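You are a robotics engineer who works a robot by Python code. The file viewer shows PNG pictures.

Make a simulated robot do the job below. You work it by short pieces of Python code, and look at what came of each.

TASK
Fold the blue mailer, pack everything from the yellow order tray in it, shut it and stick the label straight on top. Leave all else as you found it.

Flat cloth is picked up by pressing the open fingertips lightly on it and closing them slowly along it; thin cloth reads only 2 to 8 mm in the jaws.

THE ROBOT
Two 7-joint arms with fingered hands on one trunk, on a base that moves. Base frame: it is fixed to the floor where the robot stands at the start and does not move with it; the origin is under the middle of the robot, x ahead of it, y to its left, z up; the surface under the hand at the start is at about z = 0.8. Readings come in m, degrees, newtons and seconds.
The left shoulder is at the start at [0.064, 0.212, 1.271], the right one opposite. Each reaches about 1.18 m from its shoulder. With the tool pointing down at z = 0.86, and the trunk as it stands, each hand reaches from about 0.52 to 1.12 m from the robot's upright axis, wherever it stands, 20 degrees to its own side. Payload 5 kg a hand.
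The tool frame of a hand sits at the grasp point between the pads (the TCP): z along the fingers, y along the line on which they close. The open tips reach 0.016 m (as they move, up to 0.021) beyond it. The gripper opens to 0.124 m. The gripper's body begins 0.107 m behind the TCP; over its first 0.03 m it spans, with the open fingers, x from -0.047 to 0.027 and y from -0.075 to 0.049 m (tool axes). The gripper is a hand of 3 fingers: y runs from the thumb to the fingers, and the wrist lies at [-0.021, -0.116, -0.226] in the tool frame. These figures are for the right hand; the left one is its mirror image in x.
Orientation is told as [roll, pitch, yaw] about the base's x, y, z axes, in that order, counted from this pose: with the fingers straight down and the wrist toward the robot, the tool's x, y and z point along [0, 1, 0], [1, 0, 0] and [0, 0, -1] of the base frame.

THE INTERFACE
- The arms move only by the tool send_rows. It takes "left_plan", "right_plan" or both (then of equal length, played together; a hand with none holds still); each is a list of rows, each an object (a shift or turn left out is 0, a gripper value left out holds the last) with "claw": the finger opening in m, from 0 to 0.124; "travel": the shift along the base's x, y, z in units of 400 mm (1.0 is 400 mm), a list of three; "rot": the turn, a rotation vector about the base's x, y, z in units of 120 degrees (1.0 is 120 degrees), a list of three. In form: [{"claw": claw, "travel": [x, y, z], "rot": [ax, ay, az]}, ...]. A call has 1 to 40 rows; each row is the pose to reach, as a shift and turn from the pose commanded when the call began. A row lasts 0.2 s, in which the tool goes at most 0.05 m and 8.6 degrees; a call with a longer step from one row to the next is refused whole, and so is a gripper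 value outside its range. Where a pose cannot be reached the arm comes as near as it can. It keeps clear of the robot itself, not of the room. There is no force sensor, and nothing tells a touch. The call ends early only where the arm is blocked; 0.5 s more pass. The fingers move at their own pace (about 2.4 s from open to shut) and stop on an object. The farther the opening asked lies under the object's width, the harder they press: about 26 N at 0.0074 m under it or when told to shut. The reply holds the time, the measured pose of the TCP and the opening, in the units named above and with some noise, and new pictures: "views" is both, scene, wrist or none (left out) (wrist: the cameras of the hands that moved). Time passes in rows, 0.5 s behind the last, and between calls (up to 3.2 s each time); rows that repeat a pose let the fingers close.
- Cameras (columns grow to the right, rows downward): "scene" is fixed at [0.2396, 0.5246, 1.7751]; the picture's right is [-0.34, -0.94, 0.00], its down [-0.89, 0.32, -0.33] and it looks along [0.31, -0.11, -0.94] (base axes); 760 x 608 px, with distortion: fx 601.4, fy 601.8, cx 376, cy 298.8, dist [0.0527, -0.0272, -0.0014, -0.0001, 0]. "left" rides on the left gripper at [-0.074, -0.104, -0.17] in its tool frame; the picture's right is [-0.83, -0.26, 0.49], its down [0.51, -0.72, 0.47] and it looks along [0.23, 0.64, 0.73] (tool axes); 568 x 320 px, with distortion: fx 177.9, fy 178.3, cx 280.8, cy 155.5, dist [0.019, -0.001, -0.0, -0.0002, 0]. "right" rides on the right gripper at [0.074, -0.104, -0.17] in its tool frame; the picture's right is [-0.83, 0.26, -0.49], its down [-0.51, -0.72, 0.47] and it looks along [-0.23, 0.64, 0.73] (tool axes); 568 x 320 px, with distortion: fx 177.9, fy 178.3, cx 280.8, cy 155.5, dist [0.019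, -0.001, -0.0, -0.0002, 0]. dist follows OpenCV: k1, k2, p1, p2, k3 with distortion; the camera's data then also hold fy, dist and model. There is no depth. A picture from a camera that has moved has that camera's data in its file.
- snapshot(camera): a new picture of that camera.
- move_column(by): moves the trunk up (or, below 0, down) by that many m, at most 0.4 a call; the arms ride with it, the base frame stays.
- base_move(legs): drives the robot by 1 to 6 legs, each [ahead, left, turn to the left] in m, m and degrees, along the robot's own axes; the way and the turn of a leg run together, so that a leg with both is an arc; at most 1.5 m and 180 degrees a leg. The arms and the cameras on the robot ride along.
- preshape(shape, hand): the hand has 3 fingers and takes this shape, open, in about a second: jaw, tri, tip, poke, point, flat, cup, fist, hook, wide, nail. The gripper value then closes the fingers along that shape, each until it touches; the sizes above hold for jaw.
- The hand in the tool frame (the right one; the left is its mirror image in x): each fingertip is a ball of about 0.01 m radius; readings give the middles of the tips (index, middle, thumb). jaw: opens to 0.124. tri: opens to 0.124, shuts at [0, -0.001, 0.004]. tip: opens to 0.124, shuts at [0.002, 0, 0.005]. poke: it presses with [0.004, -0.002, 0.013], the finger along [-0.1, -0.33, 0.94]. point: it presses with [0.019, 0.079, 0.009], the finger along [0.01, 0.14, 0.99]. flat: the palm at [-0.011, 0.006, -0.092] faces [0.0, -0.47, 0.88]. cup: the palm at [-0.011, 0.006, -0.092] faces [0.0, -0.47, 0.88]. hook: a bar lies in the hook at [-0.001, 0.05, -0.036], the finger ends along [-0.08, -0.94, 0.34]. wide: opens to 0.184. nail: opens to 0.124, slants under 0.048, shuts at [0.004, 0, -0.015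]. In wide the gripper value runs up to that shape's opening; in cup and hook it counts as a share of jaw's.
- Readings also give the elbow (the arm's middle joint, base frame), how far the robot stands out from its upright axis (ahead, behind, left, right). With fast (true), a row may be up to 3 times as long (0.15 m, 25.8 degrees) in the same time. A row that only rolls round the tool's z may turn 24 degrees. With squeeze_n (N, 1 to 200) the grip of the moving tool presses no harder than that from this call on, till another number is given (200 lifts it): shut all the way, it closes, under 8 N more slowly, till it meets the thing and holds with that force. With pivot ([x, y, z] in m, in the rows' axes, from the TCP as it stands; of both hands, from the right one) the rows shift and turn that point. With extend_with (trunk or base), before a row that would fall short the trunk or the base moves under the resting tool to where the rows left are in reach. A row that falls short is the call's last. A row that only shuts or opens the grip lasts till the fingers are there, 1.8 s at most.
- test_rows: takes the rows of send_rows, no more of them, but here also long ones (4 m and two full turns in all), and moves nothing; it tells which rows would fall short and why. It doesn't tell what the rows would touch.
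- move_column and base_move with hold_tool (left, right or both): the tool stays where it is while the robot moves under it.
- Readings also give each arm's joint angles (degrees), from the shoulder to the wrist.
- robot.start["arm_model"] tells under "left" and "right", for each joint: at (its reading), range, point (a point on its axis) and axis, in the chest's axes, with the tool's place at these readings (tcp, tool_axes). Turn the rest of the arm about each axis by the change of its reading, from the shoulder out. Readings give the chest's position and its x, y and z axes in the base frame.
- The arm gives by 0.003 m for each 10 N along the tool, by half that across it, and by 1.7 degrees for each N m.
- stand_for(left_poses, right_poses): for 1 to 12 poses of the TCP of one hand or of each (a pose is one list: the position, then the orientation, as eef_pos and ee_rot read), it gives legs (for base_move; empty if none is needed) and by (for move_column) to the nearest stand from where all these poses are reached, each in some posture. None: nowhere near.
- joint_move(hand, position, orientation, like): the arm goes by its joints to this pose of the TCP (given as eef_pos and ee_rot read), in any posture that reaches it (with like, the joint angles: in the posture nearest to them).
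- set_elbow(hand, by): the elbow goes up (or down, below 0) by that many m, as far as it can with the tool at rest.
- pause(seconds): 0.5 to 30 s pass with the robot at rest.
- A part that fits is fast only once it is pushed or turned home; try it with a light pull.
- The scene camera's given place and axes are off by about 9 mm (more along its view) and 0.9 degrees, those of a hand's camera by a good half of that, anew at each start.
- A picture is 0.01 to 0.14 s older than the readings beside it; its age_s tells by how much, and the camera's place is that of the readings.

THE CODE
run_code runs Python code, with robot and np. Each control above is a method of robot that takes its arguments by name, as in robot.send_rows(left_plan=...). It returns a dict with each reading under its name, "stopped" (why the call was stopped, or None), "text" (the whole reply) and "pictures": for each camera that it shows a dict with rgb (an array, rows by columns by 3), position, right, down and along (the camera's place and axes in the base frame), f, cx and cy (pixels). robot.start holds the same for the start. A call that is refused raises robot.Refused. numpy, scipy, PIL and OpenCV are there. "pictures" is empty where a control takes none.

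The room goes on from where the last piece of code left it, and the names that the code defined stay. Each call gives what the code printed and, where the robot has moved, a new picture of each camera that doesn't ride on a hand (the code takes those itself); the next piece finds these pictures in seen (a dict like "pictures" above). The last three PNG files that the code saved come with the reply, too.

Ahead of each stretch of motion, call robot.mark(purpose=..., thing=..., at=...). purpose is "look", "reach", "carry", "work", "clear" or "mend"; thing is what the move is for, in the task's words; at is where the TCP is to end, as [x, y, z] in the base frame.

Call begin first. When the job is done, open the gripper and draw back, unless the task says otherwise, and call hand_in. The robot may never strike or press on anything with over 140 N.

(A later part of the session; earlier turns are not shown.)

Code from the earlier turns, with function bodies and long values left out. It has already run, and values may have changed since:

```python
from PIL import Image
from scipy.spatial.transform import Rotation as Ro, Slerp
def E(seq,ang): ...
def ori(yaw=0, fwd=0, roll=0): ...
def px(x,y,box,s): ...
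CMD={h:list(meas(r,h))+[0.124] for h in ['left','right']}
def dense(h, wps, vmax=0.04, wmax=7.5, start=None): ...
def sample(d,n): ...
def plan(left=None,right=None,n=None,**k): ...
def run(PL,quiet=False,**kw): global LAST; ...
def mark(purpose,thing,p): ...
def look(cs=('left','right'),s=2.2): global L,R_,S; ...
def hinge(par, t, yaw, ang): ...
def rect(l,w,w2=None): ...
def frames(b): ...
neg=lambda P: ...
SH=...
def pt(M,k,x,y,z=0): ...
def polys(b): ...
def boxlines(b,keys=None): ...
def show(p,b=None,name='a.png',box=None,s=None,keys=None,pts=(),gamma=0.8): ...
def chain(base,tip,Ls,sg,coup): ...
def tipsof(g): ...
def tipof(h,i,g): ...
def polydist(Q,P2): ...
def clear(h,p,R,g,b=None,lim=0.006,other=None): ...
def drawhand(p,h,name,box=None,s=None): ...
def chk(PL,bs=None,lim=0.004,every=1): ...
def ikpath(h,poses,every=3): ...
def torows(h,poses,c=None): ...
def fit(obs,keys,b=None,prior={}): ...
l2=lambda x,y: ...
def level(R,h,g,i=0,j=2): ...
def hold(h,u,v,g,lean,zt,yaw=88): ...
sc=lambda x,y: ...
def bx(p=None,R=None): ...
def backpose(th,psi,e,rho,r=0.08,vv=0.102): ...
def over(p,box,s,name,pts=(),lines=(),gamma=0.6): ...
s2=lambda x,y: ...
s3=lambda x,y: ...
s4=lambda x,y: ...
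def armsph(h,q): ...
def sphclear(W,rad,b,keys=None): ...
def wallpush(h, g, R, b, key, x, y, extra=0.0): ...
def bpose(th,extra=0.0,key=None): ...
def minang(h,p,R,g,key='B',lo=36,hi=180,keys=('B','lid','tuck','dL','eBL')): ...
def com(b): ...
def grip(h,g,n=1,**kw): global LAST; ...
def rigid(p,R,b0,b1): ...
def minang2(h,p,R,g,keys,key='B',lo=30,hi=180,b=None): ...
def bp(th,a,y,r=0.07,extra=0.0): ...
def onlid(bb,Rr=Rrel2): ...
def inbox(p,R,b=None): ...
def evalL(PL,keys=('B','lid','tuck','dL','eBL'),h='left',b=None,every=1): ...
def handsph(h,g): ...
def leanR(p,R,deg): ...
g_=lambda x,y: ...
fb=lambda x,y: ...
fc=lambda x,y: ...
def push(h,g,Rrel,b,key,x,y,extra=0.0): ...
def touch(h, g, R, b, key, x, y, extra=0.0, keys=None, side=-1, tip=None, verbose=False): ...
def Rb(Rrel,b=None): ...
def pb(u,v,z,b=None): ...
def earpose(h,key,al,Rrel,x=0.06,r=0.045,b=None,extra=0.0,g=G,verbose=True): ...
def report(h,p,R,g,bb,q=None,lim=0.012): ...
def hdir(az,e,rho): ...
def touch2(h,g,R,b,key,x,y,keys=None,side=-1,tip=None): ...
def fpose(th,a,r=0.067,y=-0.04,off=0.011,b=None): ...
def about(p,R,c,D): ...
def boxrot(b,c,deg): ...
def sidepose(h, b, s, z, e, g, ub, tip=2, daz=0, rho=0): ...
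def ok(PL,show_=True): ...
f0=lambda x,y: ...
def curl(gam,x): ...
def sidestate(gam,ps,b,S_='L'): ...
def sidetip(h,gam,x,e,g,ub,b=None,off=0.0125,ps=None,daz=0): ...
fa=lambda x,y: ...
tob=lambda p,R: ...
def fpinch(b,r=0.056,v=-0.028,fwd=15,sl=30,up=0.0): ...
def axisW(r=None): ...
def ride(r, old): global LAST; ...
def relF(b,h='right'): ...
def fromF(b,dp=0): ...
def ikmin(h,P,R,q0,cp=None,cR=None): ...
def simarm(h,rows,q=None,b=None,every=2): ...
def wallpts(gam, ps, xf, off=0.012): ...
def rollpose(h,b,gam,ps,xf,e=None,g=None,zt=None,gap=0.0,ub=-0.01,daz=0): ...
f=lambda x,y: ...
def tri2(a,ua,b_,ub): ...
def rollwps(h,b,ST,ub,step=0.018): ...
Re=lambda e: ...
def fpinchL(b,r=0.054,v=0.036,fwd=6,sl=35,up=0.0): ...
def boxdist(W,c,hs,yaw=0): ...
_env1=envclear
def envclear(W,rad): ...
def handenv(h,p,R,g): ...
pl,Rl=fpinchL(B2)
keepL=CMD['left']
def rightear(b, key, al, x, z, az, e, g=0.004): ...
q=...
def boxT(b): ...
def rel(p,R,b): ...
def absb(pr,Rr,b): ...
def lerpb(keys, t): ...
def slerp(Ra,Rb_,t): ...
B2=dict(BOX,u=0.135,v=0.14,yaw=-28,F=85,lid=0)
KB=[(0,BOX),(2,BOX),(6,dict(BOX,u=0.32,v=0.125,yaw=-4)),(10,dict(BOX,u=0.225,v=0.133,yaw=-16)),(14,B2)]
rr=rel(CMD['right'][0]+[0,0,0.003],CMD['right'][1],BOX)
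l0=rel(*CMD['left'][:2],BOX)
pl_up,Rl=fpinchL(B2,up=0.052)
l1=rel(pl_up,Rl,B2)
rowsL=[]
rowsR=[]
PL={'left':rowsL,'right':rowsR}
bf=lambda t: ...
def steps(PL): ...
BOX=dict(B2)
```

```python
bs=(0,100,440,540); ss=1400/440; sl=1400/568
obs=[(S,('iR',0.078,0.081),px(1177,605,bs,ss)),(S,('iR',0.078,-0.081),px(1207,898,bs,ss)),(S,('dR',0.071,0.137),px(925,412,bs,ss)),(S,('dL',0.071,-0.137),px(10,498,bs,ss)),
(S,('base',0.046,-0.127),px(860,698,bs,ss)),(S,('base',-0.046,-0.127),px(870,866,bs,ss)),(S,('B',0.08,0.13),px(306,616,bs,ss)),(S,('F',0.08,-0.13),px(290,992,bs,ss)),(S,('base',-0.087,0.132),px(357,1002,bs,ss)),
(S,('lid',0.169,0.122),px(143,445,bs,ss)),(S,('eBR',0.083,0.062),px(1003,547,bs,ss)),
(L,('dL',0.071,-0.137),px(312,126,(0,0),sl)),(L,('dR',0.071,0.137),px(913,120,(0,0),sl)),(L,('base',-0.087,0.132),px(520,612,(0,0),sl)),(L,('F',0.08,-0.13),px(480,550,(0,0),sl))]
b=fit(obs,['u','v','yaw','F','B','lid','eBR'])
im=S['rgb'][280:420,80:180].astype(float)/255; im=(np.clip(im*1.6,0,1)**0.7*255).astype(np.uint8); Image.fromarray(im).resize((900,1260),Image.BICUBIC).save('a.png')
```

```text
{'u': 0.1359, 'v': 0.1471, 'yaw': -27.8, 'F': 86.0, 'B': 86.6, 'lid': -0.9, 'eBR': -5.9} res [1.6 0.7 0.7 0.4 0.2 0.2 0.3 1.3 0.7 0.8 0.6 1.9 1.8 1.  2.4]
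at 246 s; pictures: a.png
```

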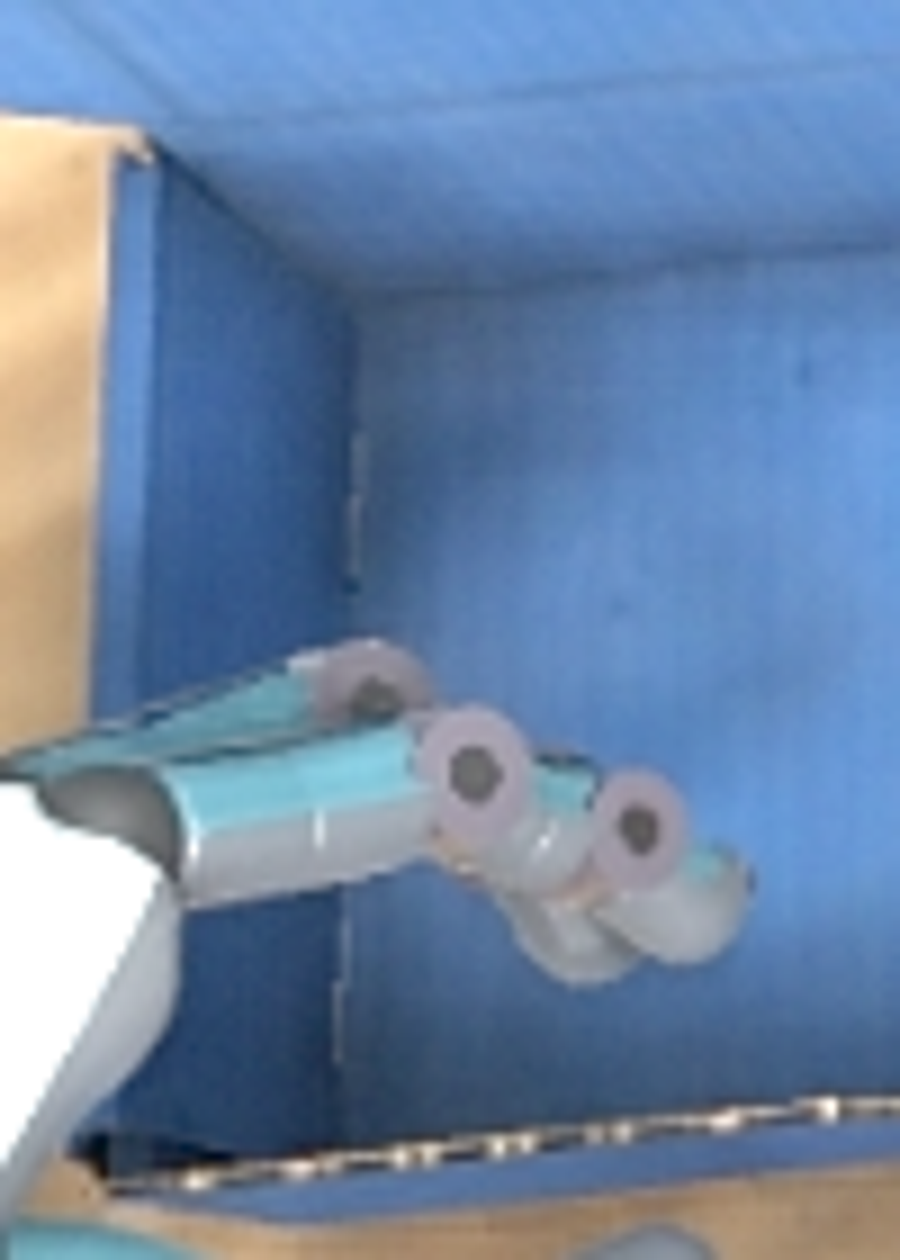

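```python
BOX=b
pl,Rl=fpinchL(BOX); keepL=CMD['left']; keepR=CMD['right']
def Rr_(az,fwd,sl,b): return Rb(E('z',az)@E('y',-fwd)@E('x',sl)@ori(0,0),b)
def thumbear(b,al,x,z,az,fwd,sl,g,gap=0.0):
    bb=dict(b,eFR=al); M=frames(bb); R=Rr_(az,fwd,sl,bb); n=-M['eFR'][:3,2]
    return pt(M,'eFR',x,-z)+n*(0.0115+gap)-R@tipof('right',2,g),R,bb
CMD['left']=[pl,Rl,0.002]; q=None; WE=[]
for al,x,az,fwd,sl,gap in [(0,0.058,12,10,27,0.003),(25,0.058,33,10,16,0),(50,0.058,53,12,8,0),(80,0.058,73,14,0,0),(110,0.058,90,15,-3,0),(138,0.058,103,15,-5,0)]:
    p,R,bb=thumbear(BOX,al,x,0.052,az,fwd,sl,0.028,gap); WE.append((p,R,0.028,0.022)); print(al,handenv('right',p,R,0.028),end=' '); q=report('right',p,R,0.028,bb,q)
print()
WB=[]
for al,x,az,e in [(-6,.072,92,46),(25,.064,90,50),(50,.06,86,55),(80,.058,80,58),(110,.058,75,60),(138,.058,70,62)]:
    p,R,bb,nm,Q=rightear(dict(BOX,eFR=78),'eBR',al,x,0.05,az,e); WB.append((p,R,0.004,0.022)); print(al,nm,Q,handenv('right',p,R,0.004),end=' '); q=report('right',p,R,0.004,bb,q,lim=0.02)
CMD['left']=keepL
PL=plan(left=[(pl,Rl,0.036,0.018)]); chk(PL,lim=0.006)
```

```text
0 ('thumb', 41) [-0.022  0.023  0.059] {'eFR': ('thumb', 2)} arm 228 147 [ 17  50 -24 142  12 -58  70] 0.0
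25 ('thumb', 43) [0.005 0.019 0.061] {'eFR': ('thumb', -1)} arm 229 172 [ 42  63 -46 137  26 -51  60] 0.0
50 ('thumb', 44) [0.028 0.026 0.063] {'eFR': ('thumb', -1)} arm 220 176 [ 50  62 -50 132  41 -45  33] 0.0
80 ('thumb', 45) [0.05  0.047 0.066] {'eFR': ('thumb', -1)} arm 202 176 [ 55  58 -51 127  56 -43   3] 0.0
110 ('thumb', 45) [0.062 0.076 0.066] {'eFR': ('thumb', -2)} arm 157 163 [ 58  53 -52 121  74 -46 -23] 0.0
138 ('thumb', 45) [0.059 0.106 0.065] {'eFR': ('thumb', -2)} arm 126 151 [ 61  49 -53 118  83 -51 -38] 0.0

-6 index [ 0.076  0.069 -0.011] ('thumb', 22) [ 0.143 -0.095  0.044] {'eBR': ('index', 0)} arm 148 32 [ 38  32  -5  88 110 -73 -77] 0.0
25 index [ 0.069  0.049 -0.011] ('thumb', 25) [ 0.109 -0.075  0.047] {'eBR': ('index', 0), 'dR': ('middle', 17)} arm 161 46 [ 33  34  -4  97 106 -68 -71] 0.0
50 index [ 0.069  0.049 -0.011] ('thumb', 29) [ 0.091 -0.05   0.05 ] {'eBR': ('index', 0), 'dR': ('middle', 14)} arm 164 65 [ 30  37  -7 106  99 -61 -62] 0.0
80 middle [ 0.043  0.076 -0.012] ('thumb', 31) [ 0.084 -0.015  0.052] {'eBR': ('middle', 0)} arm 156 74 [ 28  40 -12 113  89 -51 -50] 0.0
110 middle [ 0.047  0.075 -0.012] ('thumb', 32) [0.088 0.011 0.053] {'eBR': ('middle', 0), 'eFR': ('thumb', 13)} arm 155 89 [ 31  46 -22 117  79 -40 -36] 0.0
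138 middle [ 0.052  0.075 -0.012] ('thumb', 33) [0.103 0.034 0.053] {'eBR': ('middle', 0), 'eFR': ('thumb', 4)} arm 164 122 [ 46  55 -44 119  61 -27  -8] 0.0
at 246 s; pictures: none, as the robot has not moved
```

```python
mark('reach','blue mailer (front wall)',pl)
PL=plan(left=[(pl,Rl,0.034,0.018)]); PL['left']+=[(pl,Rl,0.0)]
if ok(PL):
    r=run(PL,quiet=True)
    pR0=CMD['right'][0]+[0,0,0.001]
    PL={'left':[(pl+[0,0,-0.003],Rl,0.0),(pl+[0,0,-0.006],Rl,0.0),(pl+[0,0,-0.006],Rl,0.0)],'right':[(pR0,CMD['right'][1],g) for g in (0.012,0.024,0.03)]}
    r=run(PL)
    look(()); show(S,BOX,'a.png',box=(60,260,400,500),keys=['base','F','eFR','iR'])
PL=plan(right=[(WE[0][0],WE[0][1],0.028,0.035)]+WE[1:],wmax=7); n=len(PL['right']); print(n)
chk({'right':PL['right'][:5]},lim=0.003); simarm('right',PL['right']); ok(PL)
```

```text
every row is in reach
["left joints allow a turn about the tool's z of: [20.0, -130.0]"]
["left joints allow a turn about the tool's z of: [20.0, -130.0]", "right joints allow a turn about the tool's z of: [70.0, -350.0]"]
t 250.8 stopped None
left pos [0.0751 0.2238 0.0547] err mm [1.9 0.3 2.6] rot err [ 0.2 -0.3  0.1] w 0.0 q [45.2, 55.7, -44.3, 124.6, 53.0, -39.6, 44.9] elbow [-0.21  0.79  0.21]
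   tips [[0.0742, 0.2123, 0.0566], [0.0867, 0.2297, 0.0434], [0.0635, 0.2263, 0.0524]]
right pos [0.0402 0.1647 0.0573] err mm [-0.  -0.1 -1.6] rot err [-0.1 -0.5  0.2] w 0.0313 q [20.1, 14.7, -34.6, 135.6, -18.0, -74.1, 72.2] elbow [-0.49 -0.08  0.  ]
   tips [[0.066, 0.158, 0.0622], [0.056, 0.1406, 0.049], [0.0197, 0.1806, 0.0508]]
18
4 {'right': {'eFR': ('thumb', -1)}}
0 [0.027 0.134 0.059] [ 19  21 -32 138 -11 -73  70] 0.0 0.0 el [-0.5  -0.13  0.02] env 83 box 167
2 [-0.001  0.072  0.059] [ 17  34 -25 141   3 -67  67] 0.0 0.0 el [-0.53 -0.23  0.06] env 110 box 191
4 [-0.019  0.022  0.059] [ 16  47 -21 141  16 -59  62] 0.0 0.0 el [-0.54 -0.31  0.13] env 140 box 222
6 [-0.002  0.02   0.06 ] [ 25  52 -26 138  26 -57  51] 0.0 0.0 el [-0.49 -0.35  0.16] env 144 box 213
8 [0.014 0.022 0.062] [ 33  54 -31 135  35 -54  37] 0.0 0.0 el [-0.46 -0.36  0.19] env 151 box 207
10 [0.03  0.028 0.064] [ 40  56 -36 131  45 -51  22] 0.0 0.0 el [-0.43 -0.37  0.2 ] env 158 box 201
12 [0.045 0.042 0.065] [ 46  55 -41 128  54 -48   5] 0.0 0.0 el [-0.4  -0.38  0.21] env 161 box 193
14 [0.056 0.062 0.066] [ 52  53 -45 124  66 -47 -13] 0.0 0.0 el [-0.37 -0.37  0.21] env 162 box 180
16 [0.061 0.09  0.066] [ 56  50 -48 120  77 -51 -31] 0.0 0.0 el [-0.33 -0.35  0.2 ] env 159 box 145
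17 [0.059 0.106 0.065] [ 58  48 -49 118  82 -53 -38] 0.0 0.0 el [-0.32 -0.34  0.2 ] env 149 box 128
every row is in reach
at 251 s; pictures: scene, a.png
```

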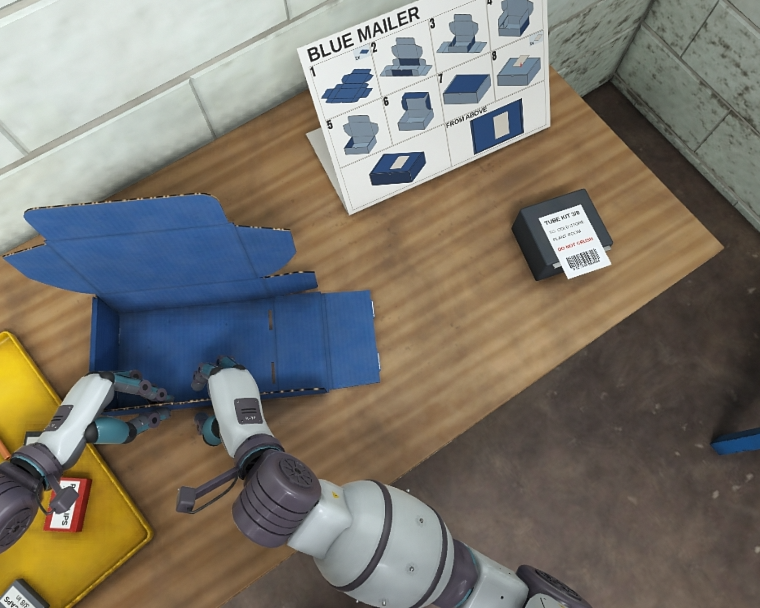

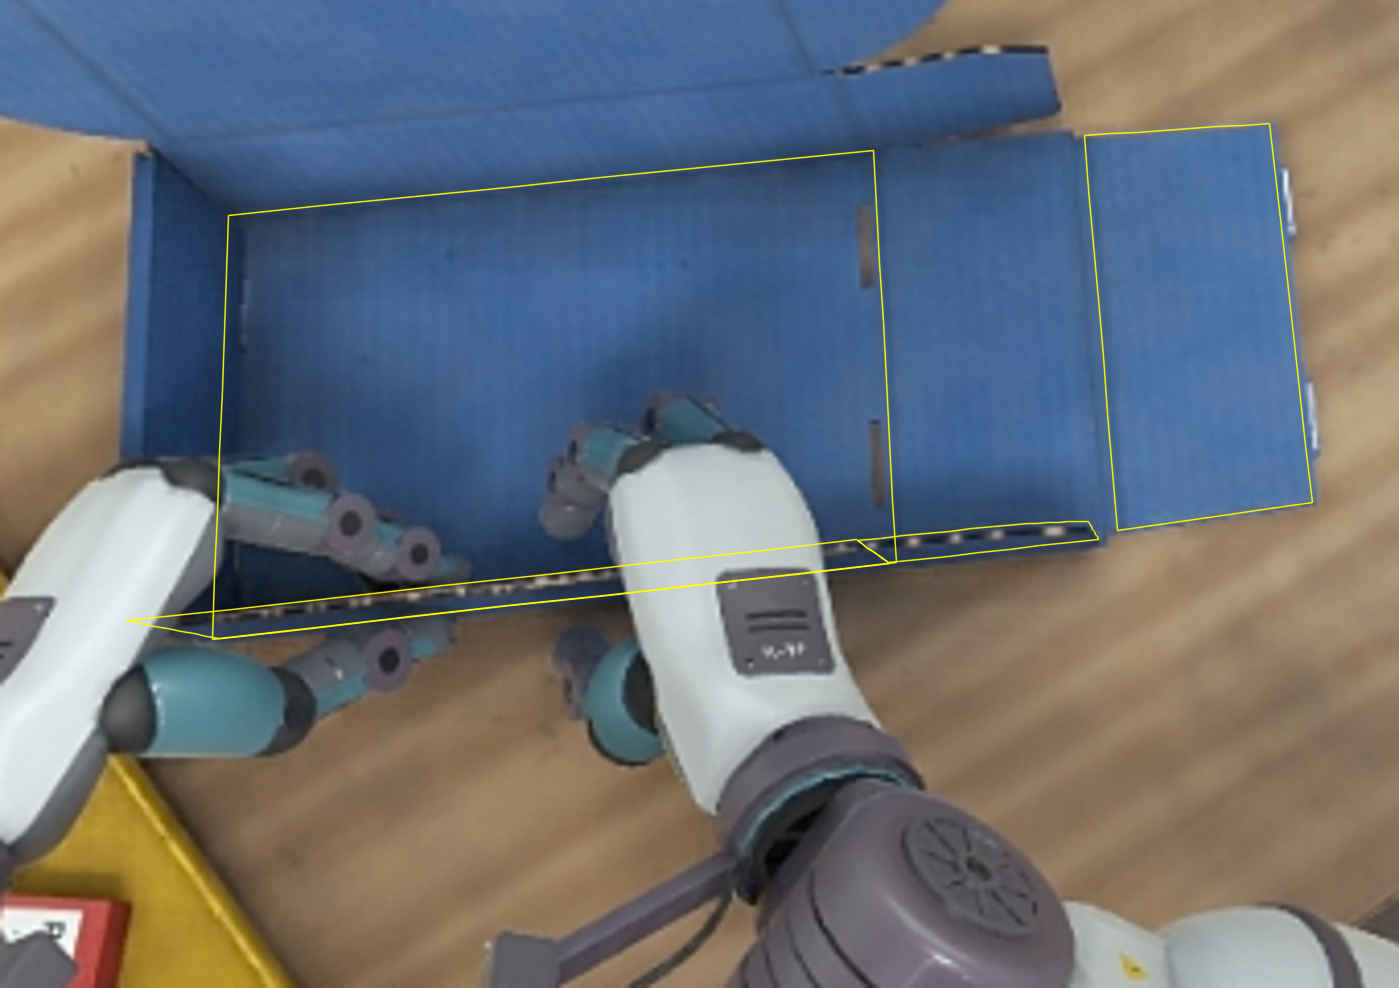

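```python
def withleft(PL,p,R=None,g=None,k=2,h='left'):
    n=len(next(iter(PL.values()))); p0,R0,g0=CMD[h]; R=R0 if R is None else R; g=g0 if g is None else g
    PL[h]=[(p0+(np.array(p)-p0)*min(1,(i+1)/k),slerp(R0,R,min(1,(i+1)/k)),g0+(g-g0)*min(1,(i+1)/k)) for i in range(n)]; return PL
PL=withleft(PL,CMD['left'][0]+[0,0,-0.003])
if ok(PL):
    mark('work','blue mailer (right front ear)',WE[-1][0])
    r=run(PL); BOX['eFR']=138
    look(()); show(S,BOX,'a.png',box=(60,260,400,500),keys=['base','F','eFR','iR']); show(L,BOX,'c.png',box=(240,80,480,240),keys=['base','F','eFR','iR'],gamma=0.7)
```

```text
every row is in reach
["left joints allow a turn about the tool's z of: [20.0, -130.0]", "right joints allow a turn about the tool's z of: [160.0, -180.0]"]
t 255.0 stopped None
left pos [0.0751 0.2239 0.0543] err mm [1.9 0.4 5.2] rot err [-0.1 -0.4  0.2] w 0.0 q [45.0, 55.7, -44.3, 124.4, 53.0, -39.3, 44.7] elbow [-0.21  0.79  0.21]
   tips [[0.0743, 0.2124, 0.0562], [0.086, 0.227, 0.0429], [0.0635, 0.2264, 0.0519]]
right pos [0.0594 0.1067 0.066 ] err mm [0.1 0.3 0.6] rot err [ 0.1 -0.1  0.3] w 0.0289 q [60.5, 48.7, -52.4, 117.8, 82.9, -51.5, -38.3] elbow [-0.31 -0.35  0.21]
   tips [[0.059, 0.1326, 0.0665], [0.0806, 0.1254, 0.0696], [0.0541, 0.0849, 0.056]]
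at 255 s; pictures: scene, a.png, c.png
```

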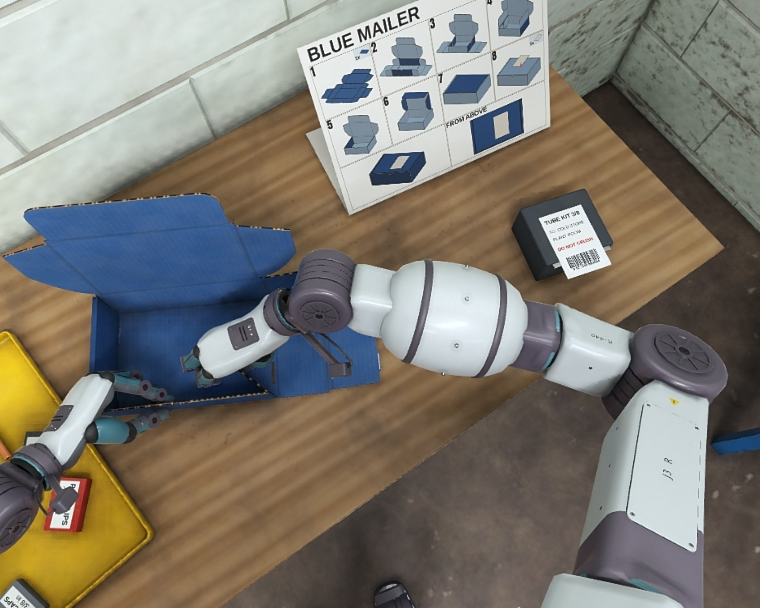

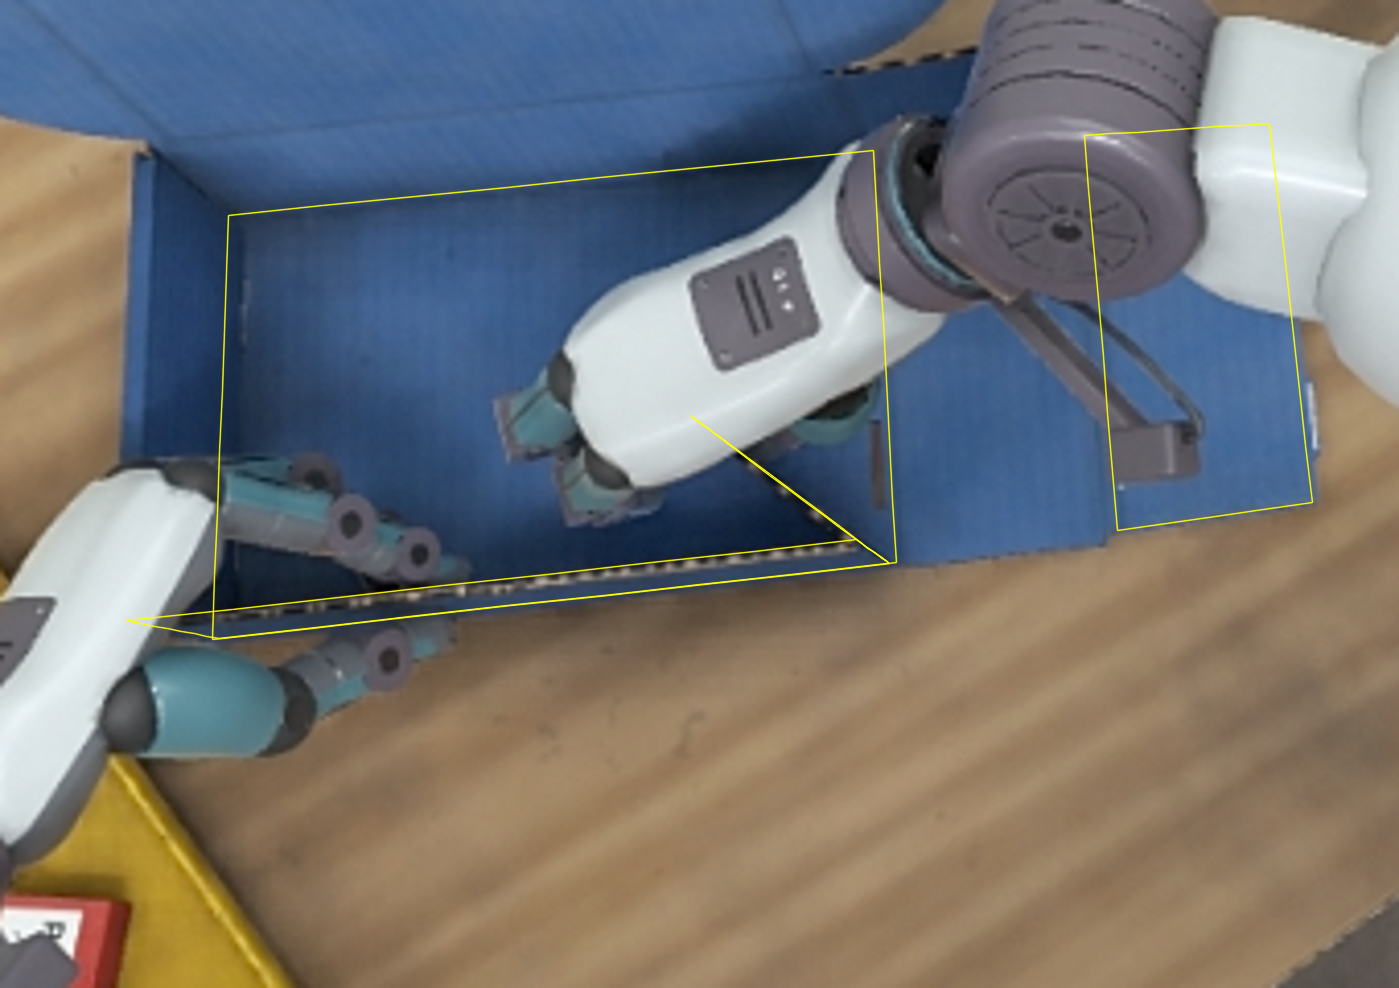

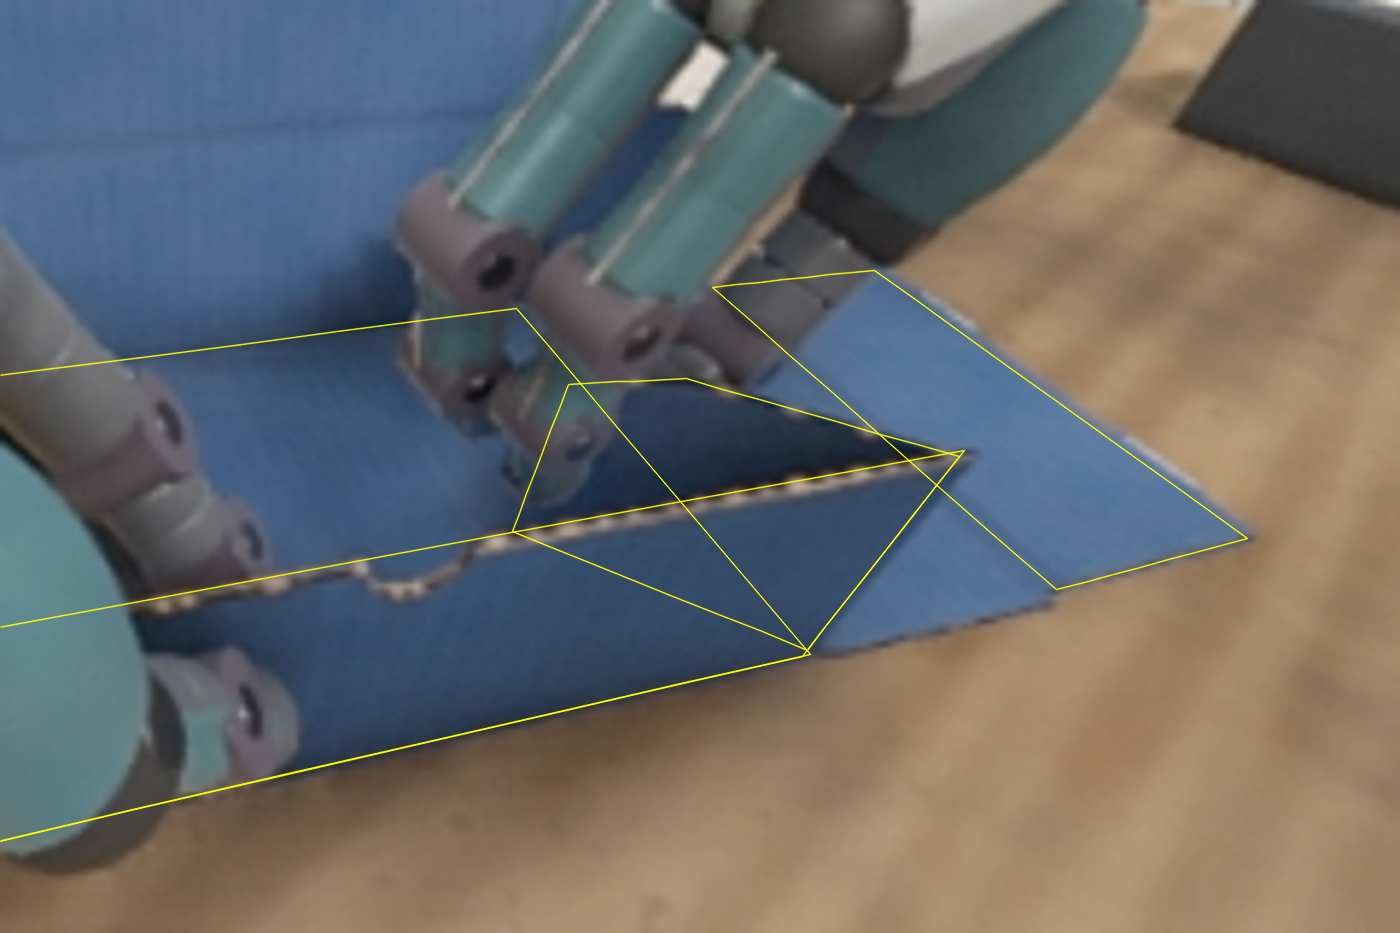

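```python
c0,Rc0=rel(*CMD['right'][:2],BOX); print(c0.round(3),rel(WB[0][0],WB[0][1],BOX)[0].round(3))
Rh=lambda az,e:Rb(hdir(az,e,0),BOX)
W=[(pb(*(c0+[0.006,-0.022,0.022]),BOX),Rh(101,71),0.028,0.03),(pb(*(c0+[0.02,-0.065,0.042]),BOX),Rh(98,63),0.022,0.04),(pb(0.055,-0.232,0.085,BOX),Rh(94,50),0.006,0.04),(pb(0.112,-0.243,0.052,BOX),Rh(92,46),0.004,0.035),(WB[0][0]+Rb(np.eye(3),BOX)@[0.004,0,0],WB[0][1],0.004,0.02)]
PLa=plan(right=W,wmax=7.5); n=len(PLa['right']); print(n)
chk(PLa,dict(BOX,eFR=78),lim=0.008); simarm('right',PLa['right'],b=dict(BOX,eFR=78))
print([handenv('right',*r_) for r_ in PLa['right'][-4:]])
PL=plan(right=W+WB[1:],wmax=7.5); print(len(PL['right'])); simarm('right',PL['right'],b=dict(BOX,eFR=78),every=3); ok(PL)
```

```text
[-0.049 -0.072  0.065] [ 0.119 -0.21   0.044]
10
0 {'right': {'eFR': ('thumb', 0)}}
1 {'right': {'eFR': ('thumb', -4)}}
6 {'right': {'eBR': ('middle', 6)}}
8 {'right': {'eBR': ('index', -1)}}
9 {'right': {'eBR': ('index', 4)}}
0 [0.055 0.087 0.085] [ 59  51 -49 117  92 -51 -41] 0.0 0.0 el [-0.33 -0.36  0.22] env 159 box 136
2 [0.051 0.022 0.104] [ 49  57 -38 115 110 -47 -57] 0.0 0.0 el [-0.39 -0.39  0.23] env 136 box 199
4 [ 0.068 -0.049  0.091] [ 40  57 -28 106 124 -51 -74] 0.0 0.0 el [-0.43 -0.38  0.21] env 83 box 224
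6 [ 0.098 -0.101  0.069] [ 39  52 -23  96 131 -57 -83] 0.0 0.0 el [-0.42 -0.36  0.19] env 33 box 220
8 [ 0.134 -0.109  0.048] [ 42  48 -24  88 131 -60 -86] 0.0 0.0 el [-0.39 -0.34  0.16] env 14 box 195
9 [ 0.147 -0.096  0.044] [ 44  46 -25  87 130 -59 -86] 0.0 0.0 el [-0.38 -0.33  0.16] env 20 box 179
[('thumb', 47), ('wrist', 29), ('thumb', 26), ('thumb', 22)]
17
0 [0.055 0.086 0.086] [ 59  51 -49 117  92 -52 -41] 0.0 0.0 el [-0.33 -0.36  0.22] env 159 box 137
3 [ 0.062 -0.023  0.096] [ 43  57 -31 110 119 -49 -68] 0.0 0.0 el [-0.42 -0.39  0.22] env 104 box 221
6 [ 0.108 -0.109  0.062] [ 40  51 -23  93 131 -58 -85] 0.0 0.0 el [-0.42 -0.36  0.18] env 23 box 215
9 [ 0.135 -0.09   0.045] [ 42  48 -25  90 129 -57 -85] 0.0 0.0 el [-0.39 -0.34  0.16] env 26 box 183
12 [ 0.09  -0.047  0.05 ] [ 38  56 -30 107 117 -40 -69] 0.0 0.0 el [-0.43 -0.38  0.2 ] env 73 box 194
15 [0.091 0.016 0.053] [ 40  55 -37 118  78 -28 -27] 0.0 0.0 el [-0.42 -0.37  0.2 ] env 116 box 172
16 [0.103 0.034 0.053] [ 39  50 -34 119  63 -33 -15] 0.0 0.0 el [-0.42 -0.35  0.16] env 108 box 154
every row is in reach
at 255 s; pictures: scene
```

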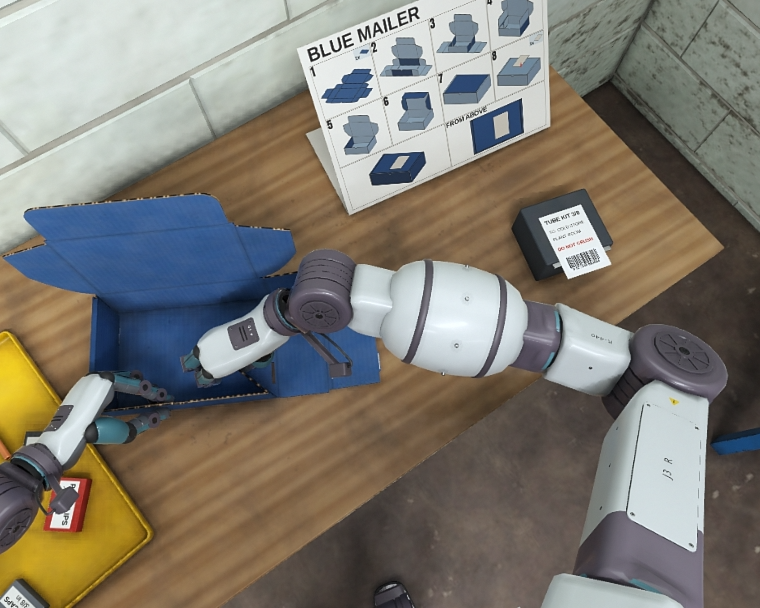

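```python
WB=[]
for al,x,az,e in [(-6,.070,88,53),(25,.064,87,54),(50,.06,84,56),(80,.058,80,58),(110,.058,76,60),(139,.058,72,63)]:
    p,R,bb,nm,Q=rightear(dict(BOX,eFR=78),'eBR',al,x,0.052,az,e); WB.append((p,R,0.004,0.02)); print(al,nm,Q,clear('right',p,R,0.004,bb,0.015))
W=[(pb(*(c0+[0.006,-0.018,0.028]),BOX),Rh(101,71),0.028,0.034),(pb(*(c0+[0.02,-0.062,0.046]),BOX),Rh(98,64),0.022,0.04),(pb(0.05,-0.24,0.085,BOX),Rh(90,55),0.006,0.04),(pb(0.10,-0.254,0.06,BOX),Rh(88,53),0.004,0.035),(pb(0.128,-0.243,0.052,BOX),Rh(88,53),0.004,0.03),(WB[0][0]+Rb(np.eye(3),BOX)@[0.006,0,0],WB[0][1],0.004,0.02)]
PLa=plan(right=W,wmax=7.5); print(len(PLa['right'])); chk(PLa,dict(BOX,eFR=78),lim=0.010)
PLb={'right':sample(dense('right',WB[1:],start=PLa['right'][-1]),9)}
PL={'right':PLa['right']+PLb['right']}; steps(PL); simarm('right',PL['right'],b=dict(BOX,eFR=78),every=2); ok(PL)
```

```text
-6 index [ 0.071  0.071 -0.011] {'eBR': ('index', 0)}
25 index [ 0.071  0.065 -0.011] {'eBR': ('index', 0), 'dR': ('middle', 14)}
50 index [ 0.069  0.051 -0.011] {'eBR': ('index', 0), 'dR': ('middle', 13)}
80 middle [ 0.043  0.071 -0.012] {'eBR': ('middle', 0)}
110 middle [ 0.047  0.077 -0.012] {'eBR': ('middle', 0), 'eFR': ('thumb', 14)}
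139 middle [ 0.053  0.077 -0.012] {'eBR': ('middle', 0), 'eFR': ('thumb', 6)}
11
0 {'right': {'eFR': ('thumb', 7)}}
1 {'right': {'eFR': ('thumb', 2)}}
9 {'right': {'eBR': ('index', 8)}}
10 {'right': {'eBR': ('index', 6)}}
right max step 0.0365 5.7
0 [0.056 0.089 0.091] [ 60  51 -49 117  92 -52 -41] 0.0 0.0 el [-0.32 -0.36  0.22] env 159 box 135
2 [0.051 0.023 0.108] [ 50  58 -39 116 107 -46 -54] 0.0 0.0 el [-0.39 -0.39  0.24] env 143 box 198
4 [ 0.062 -0.048  0.093] [ 41  60 -30 110 119 -46 -68] 0.0 0.0 el [-0.43 -0.4   0.23] env 100 box 237
6 [ 0.086 -0.105  0.073] [ 38  58 -25 102 126 -50 -77] 0.0 0.0 el [-0.44 -0.39  0.22] env 57 box 242
8 [ 0.133 -0.127  0.053] [ 43  53 -26  92 126 -54 -80] 0.0 0.0 el [-0.4  -0.37  0.19] env 33 box 222
10 [ 0.148 -0.095  0.048] [ 45  50 -29  93 123 -51 -77] 0.0 0.0 el [-0.39 -0.36  0.18] env 42 box 193
12 [ 0.116 -0.079  0.05 ] [ 41  53 -28  99 122 -47 -75] 0.0 0.0 el [-0.42 -0.37  0.19] env 53 box 199
14 [ 0.092 -0.052  0.052] [ 39  57 -31 107 117 -38 -68] 0.0 0.0 el [-0.43 -0.38  0.21] env 75 box 199
16 [ 0.085 -0.016  0.054] [ 41  59 -37 113 105 -29 -54] 0.0 0.0 el [-0.43 -0.39  0.22] env 104 box 189
18 [0.093 0.019 0.055] [ 43  56 -39 118  78 -28 -27] 0.0 0.0 el [-0.42 -0.38  0.21] env 121 box 175
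19 [0.103 0.034 0.055] [ 43  52 -38 119  66 -33 -16] 0.0 0.0 el [-0.4  -0.36  0.18] env 118 box 162
every row is in reach
at 255 s; pictures: scene
```

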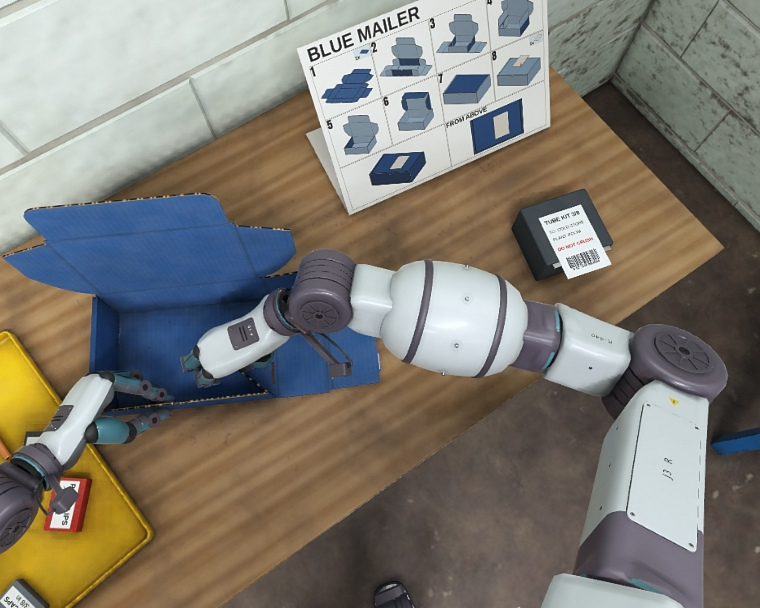

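```python
mark('work','blue mailer (right back ear)',PL['right'][-1][0])
r=run(PL); BOX.update(eFR=78,eBR=139)
look(()); show(S,BOX,'a.png',box=(60,220,400,460),keys=['base','F','eFR','iR','eBR']); show(L,BOX,'c.png',box=(240,80,480,240),keys=['base','F','eFR','iR','eBR'],gamma=0.7); show(R_,BOX,'b.png',gamma=0.6,keys=['base','F','eFR','iL','eBR'])
```

```text
["right joints allow a turn about the tool's z of: [150.0, -240.0]"]
t 259.7 stopped None
left pos [0.0751 0.2238 0.0542] err mm [1.9 0.3 5.1] rot err [-0.1 -0.4  0.2] w 0.0 q [45.0, 55.7, -44.4, 124.3, 53.0, -39.2, 44.7] elbow [-0.21  0.79  0.21]
   tips [[0.0742, 0.2123, 0.0561], [0.086, 0.2269, 0.0428], [0.0639, 0.2266, 0.0514]]
right pos [0.1038 0.0338 0.0555] err mm [ 0.4 -0.5  0.4] rot err [ 0.3 -0.2  0.3] w 0.0039 q [50.9, 57.0, -49.1, 118.2, 66.4, -25.6, -11.4] elbow [-0.39 -0.38  0.23]
   tips [[0.1075, 0.0477, 0.0562], [0.1231, 0.0329, 0.0561], [0.0967, 0.0266, 0.0459]]
at 260 s; pictures: scene, a.png, c.png, b.png
```

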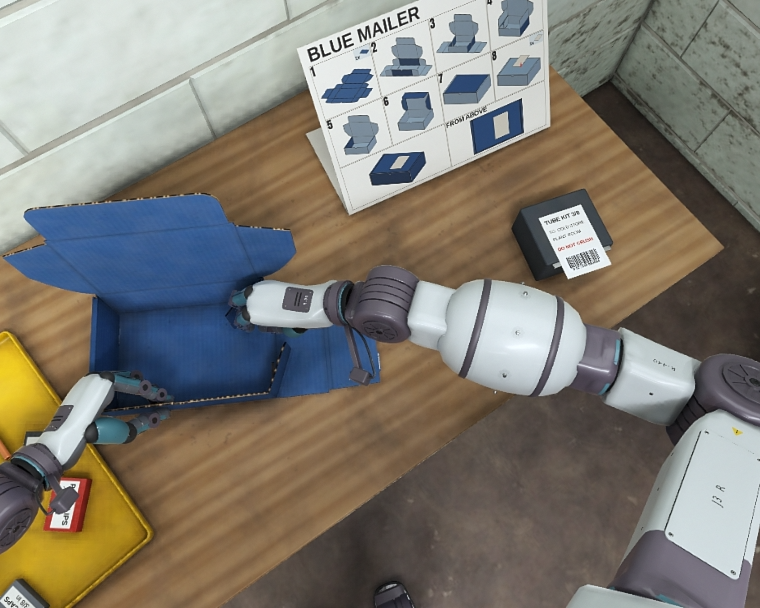

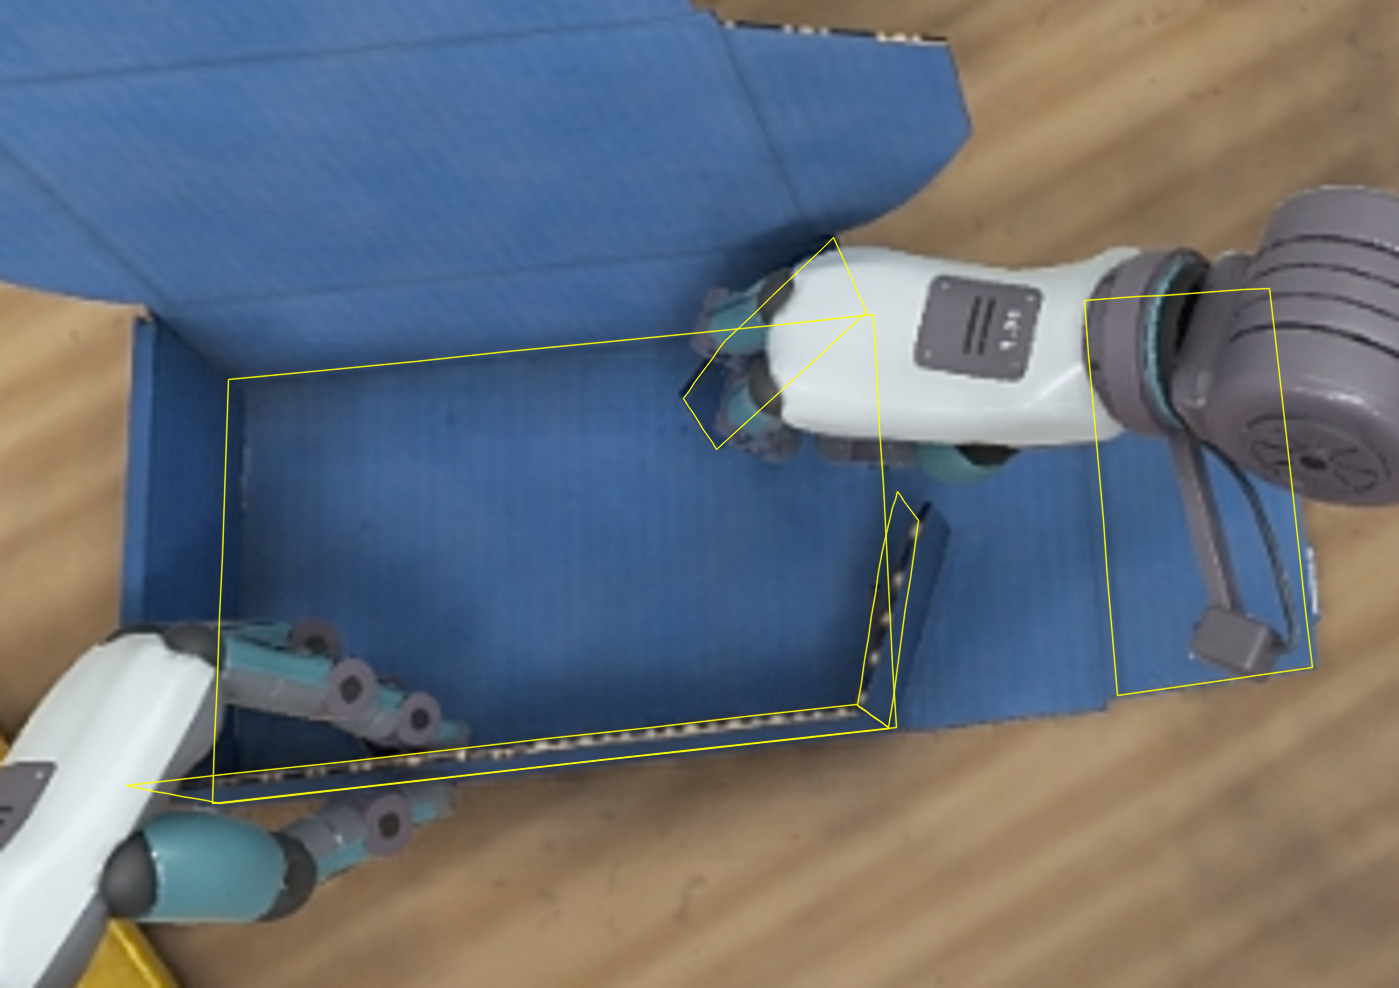

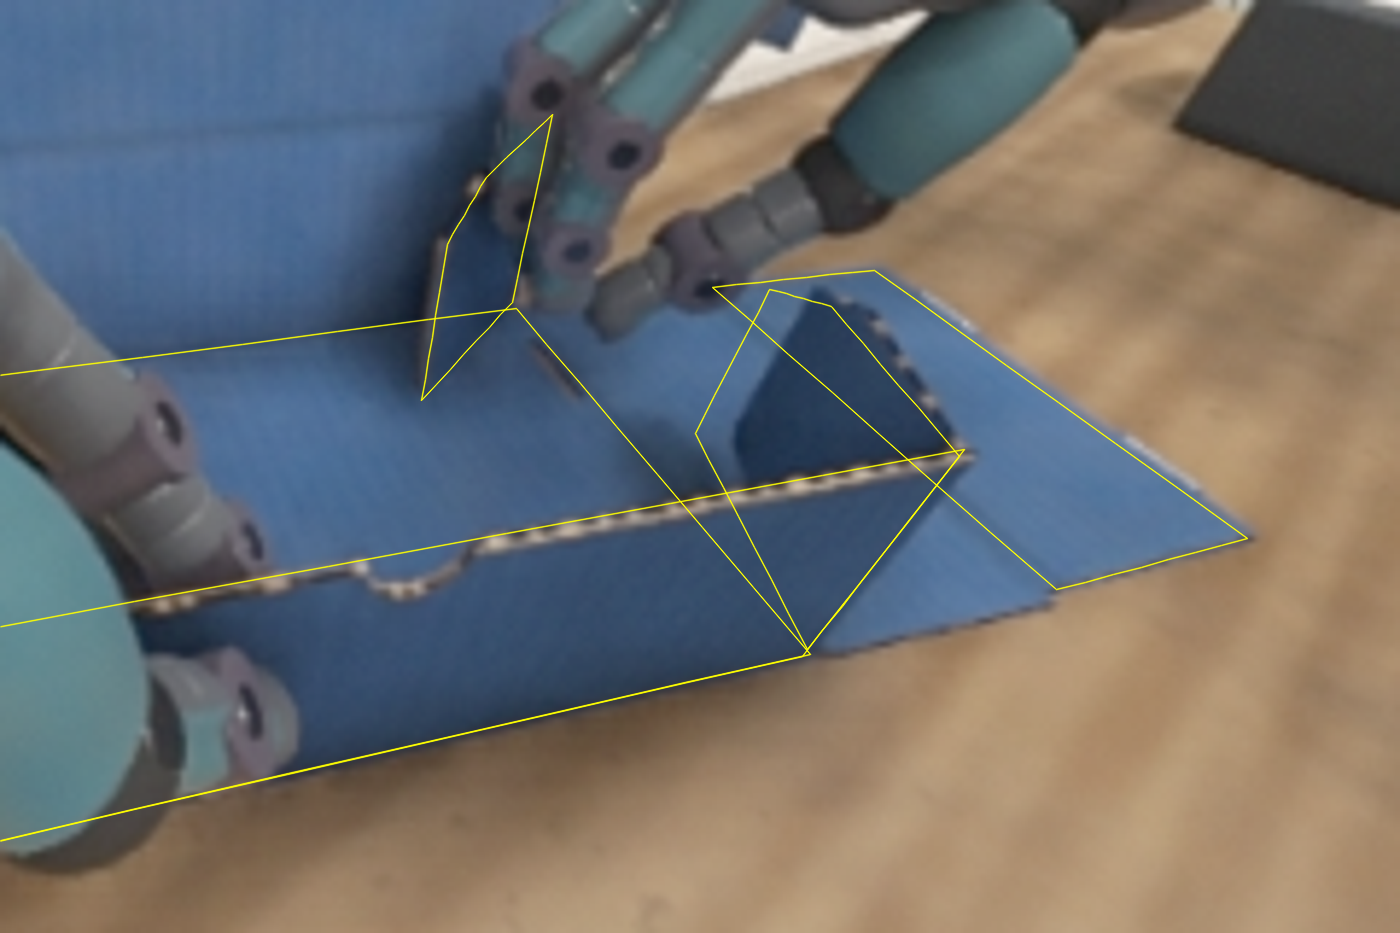

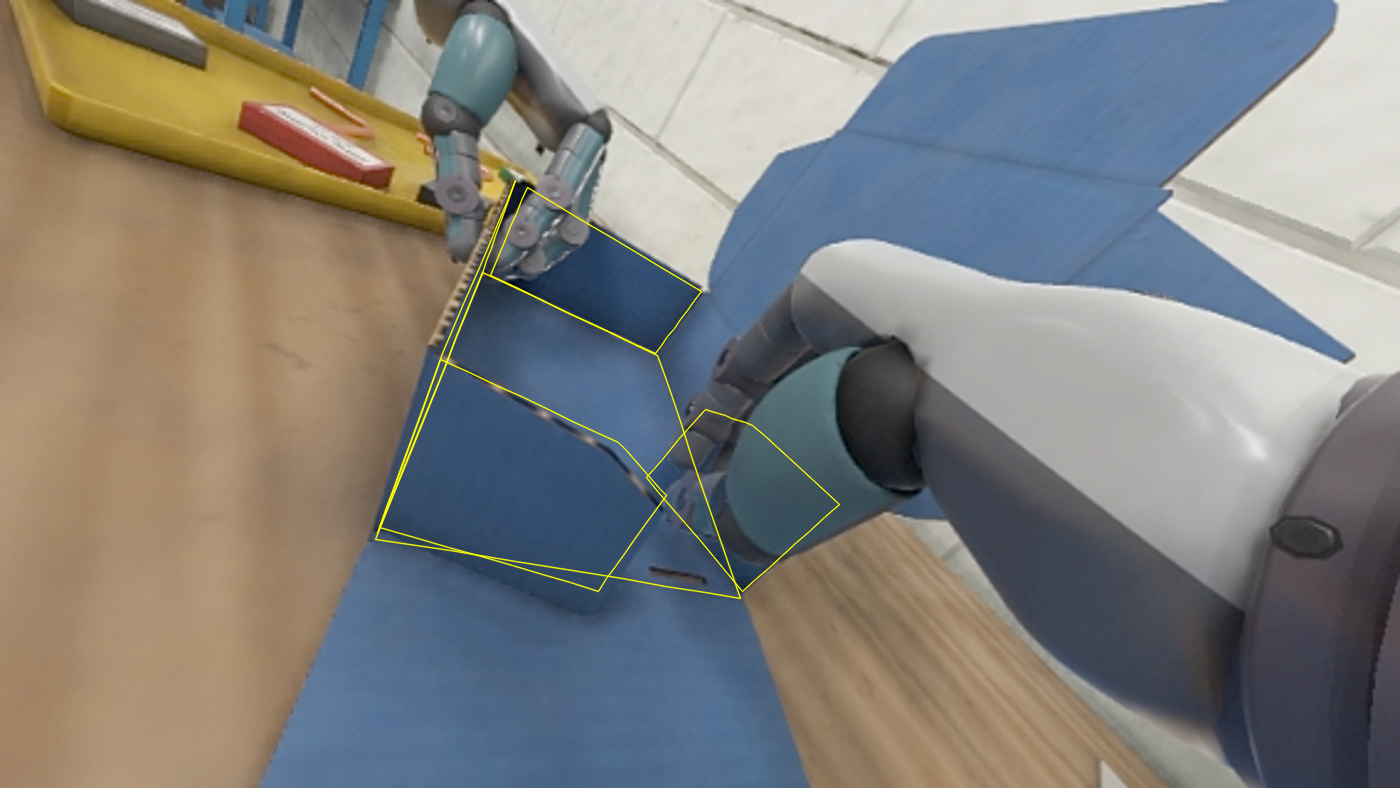

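```python
BOX.update(eFR=66,F=85)
def earW(key,seq,b,step=0.015,z=0.052):
    W=[]
    for al,x,az,e in seq:
        p,R,bb,nm,Q=rightear(b,key,al,x,z,az,e); W.append((p,R,0.004,step)); print(key,al,nm,Q,rel(p,R,b)[0].round(3),clear('right',p,R,0.004,bb,0.012,CMD['left']))
    return W
Wa=earW('eBR',[(146,.058,72,64),(125,.058,75,63),(100,.058,79,62),(74,.058,82,62)],BOX)
Wb=earW('eFR',[(62,.056,86,62),(85,.056,90,62),(112,.056,95,64),(130,.056,99,66),(146,.056,102,67),(125,.056,97,65),(100,.056,92,62),(72,.056,87,58)],dict(BOX,eBR=84))
mid=(pb(0.0,-0.19,0.055,BOX),Rh(84,62),0.004,0.025)
P1=sample(dense('right',Wa[:1]),1); P2=sample(dense('right',Wa[1:],start=P1[-1]),5); P3=sample(dense('right',[mid,Wb[0]],start=P2[-1]),3); P4=sample(dense('right',Wb[1:5],start=P3[-1]),5); P5=sample(dense('right',Wb[5:],start=P4[-1]),5)
PL={'right':P1+P2+P3+P4+[P4[-1]]+P5}; steps(PL); chk({'right':P3},dict(BOX,eBR=84),lim=0.012); simarm('right',PL['right'],every=4); ok(PL)
```

```text
eBR 146 middle [ 0.056  0.077 -0.012] [ 0.027 -0.108  0.055] {'eBR': ('middle', 0), 'eFR': ('thumb', 12)}
eBR 125 middle [ 0.05   0.077 -0.012] [ 0.021 -0.13   0.055] {'eBR': ('middle', 0), 'eFR': ('thumb', 11)}
eBR 100 middle [ 0.046  0.077 -0.012] [ 0.023 -0.154  0.055] {'eBR': ('middle', 0)}
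eBR 74 middle [ 0.042  0.077 -0.012] [ 0.034 -0.174  0.054] {'eBR': ('middle', 0)}
eFR 62 middle [ 0.066 -0.075 -0.011] [-0.06  -0.193  0.054] {'eFR': ('middle', 0)}
eFR 85 middle [ 0.07  -0.069 -0.012] [-0.042 -0.171  0.056] {'eFR': ('middle', 0)}
eFR 112 middle [ 0.074 -0.068 -0.011] [-0.035 -0.138  0.057] {'eFR': ('middle', 0)}
eFR 130 index [ 0.048 -0.073 -0.012] [-0.039 -0.121  0.057] {'eFR': ('index', 0)}
eFR 146 index [ 0.05  -0.073 -0.012] [-0.045 -0.107  0.057] {'eFR': ('index', 0)}
eFR 125 index [ 0.047 -0.073 -0.012] [-0.038 -0.125  0.057] {'eFR': ('index', 0)}
eFR 100 middle [ 0.072 -0.069 -0.011] [-0.036 -0.153  0.056] {'eFR': ('middle', 0)}
eFR 72 middle [ 0.068 -0.069 -0.012] [-0.05  -0.183  0.054] {'eFR': ('middle', 0)}
right max step 0.0421 4.7
0 {'right': {'eFR': ('index', 3)}}
1 {'right': {'eFR': ('middle', -3)}}
2 {'right': {'eFR': ('middle', 4)}}
0 [0.109 0.039 0.055] [ 51  56 -49 118  64 -28  -9] 0.0 0.0 el [-0.38 -0.38  0.22] env 134 box 170
4 [ 0.085 -0.009  0.055] [ 49  61 -45 115  98 -28 -45] 0.0 0.0 el [-0.41 -0.4   0.25] env 120 box 196
8 [-0.007  0.004  0.054] [ 39  68 -42 123 106 -26 -54] 0.0 0.0 el [-0.46 -0.42  0.28] env 137 box 219
12 [0.044 0.054 0.057] [ 53  56 -48 115 102 -43 -53] 0.0 0.0 el [-0.37 -0.38  0.23] env 140 box 175
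16 [0.039 0.042 0.057] [ 50  58 -46 117 104 -39 -54] 0.0 0.0 el [-0.4  -0.39  0.23] env 134 box 186
19 [0.006 0.009 0.054] [ 36  65 -38 120 113 -28 -63] 0.0 0.0 el [-0.46 -0.41  0.26] env 123 box 205
every row is in reach
at 260 s; pictures: scene
```

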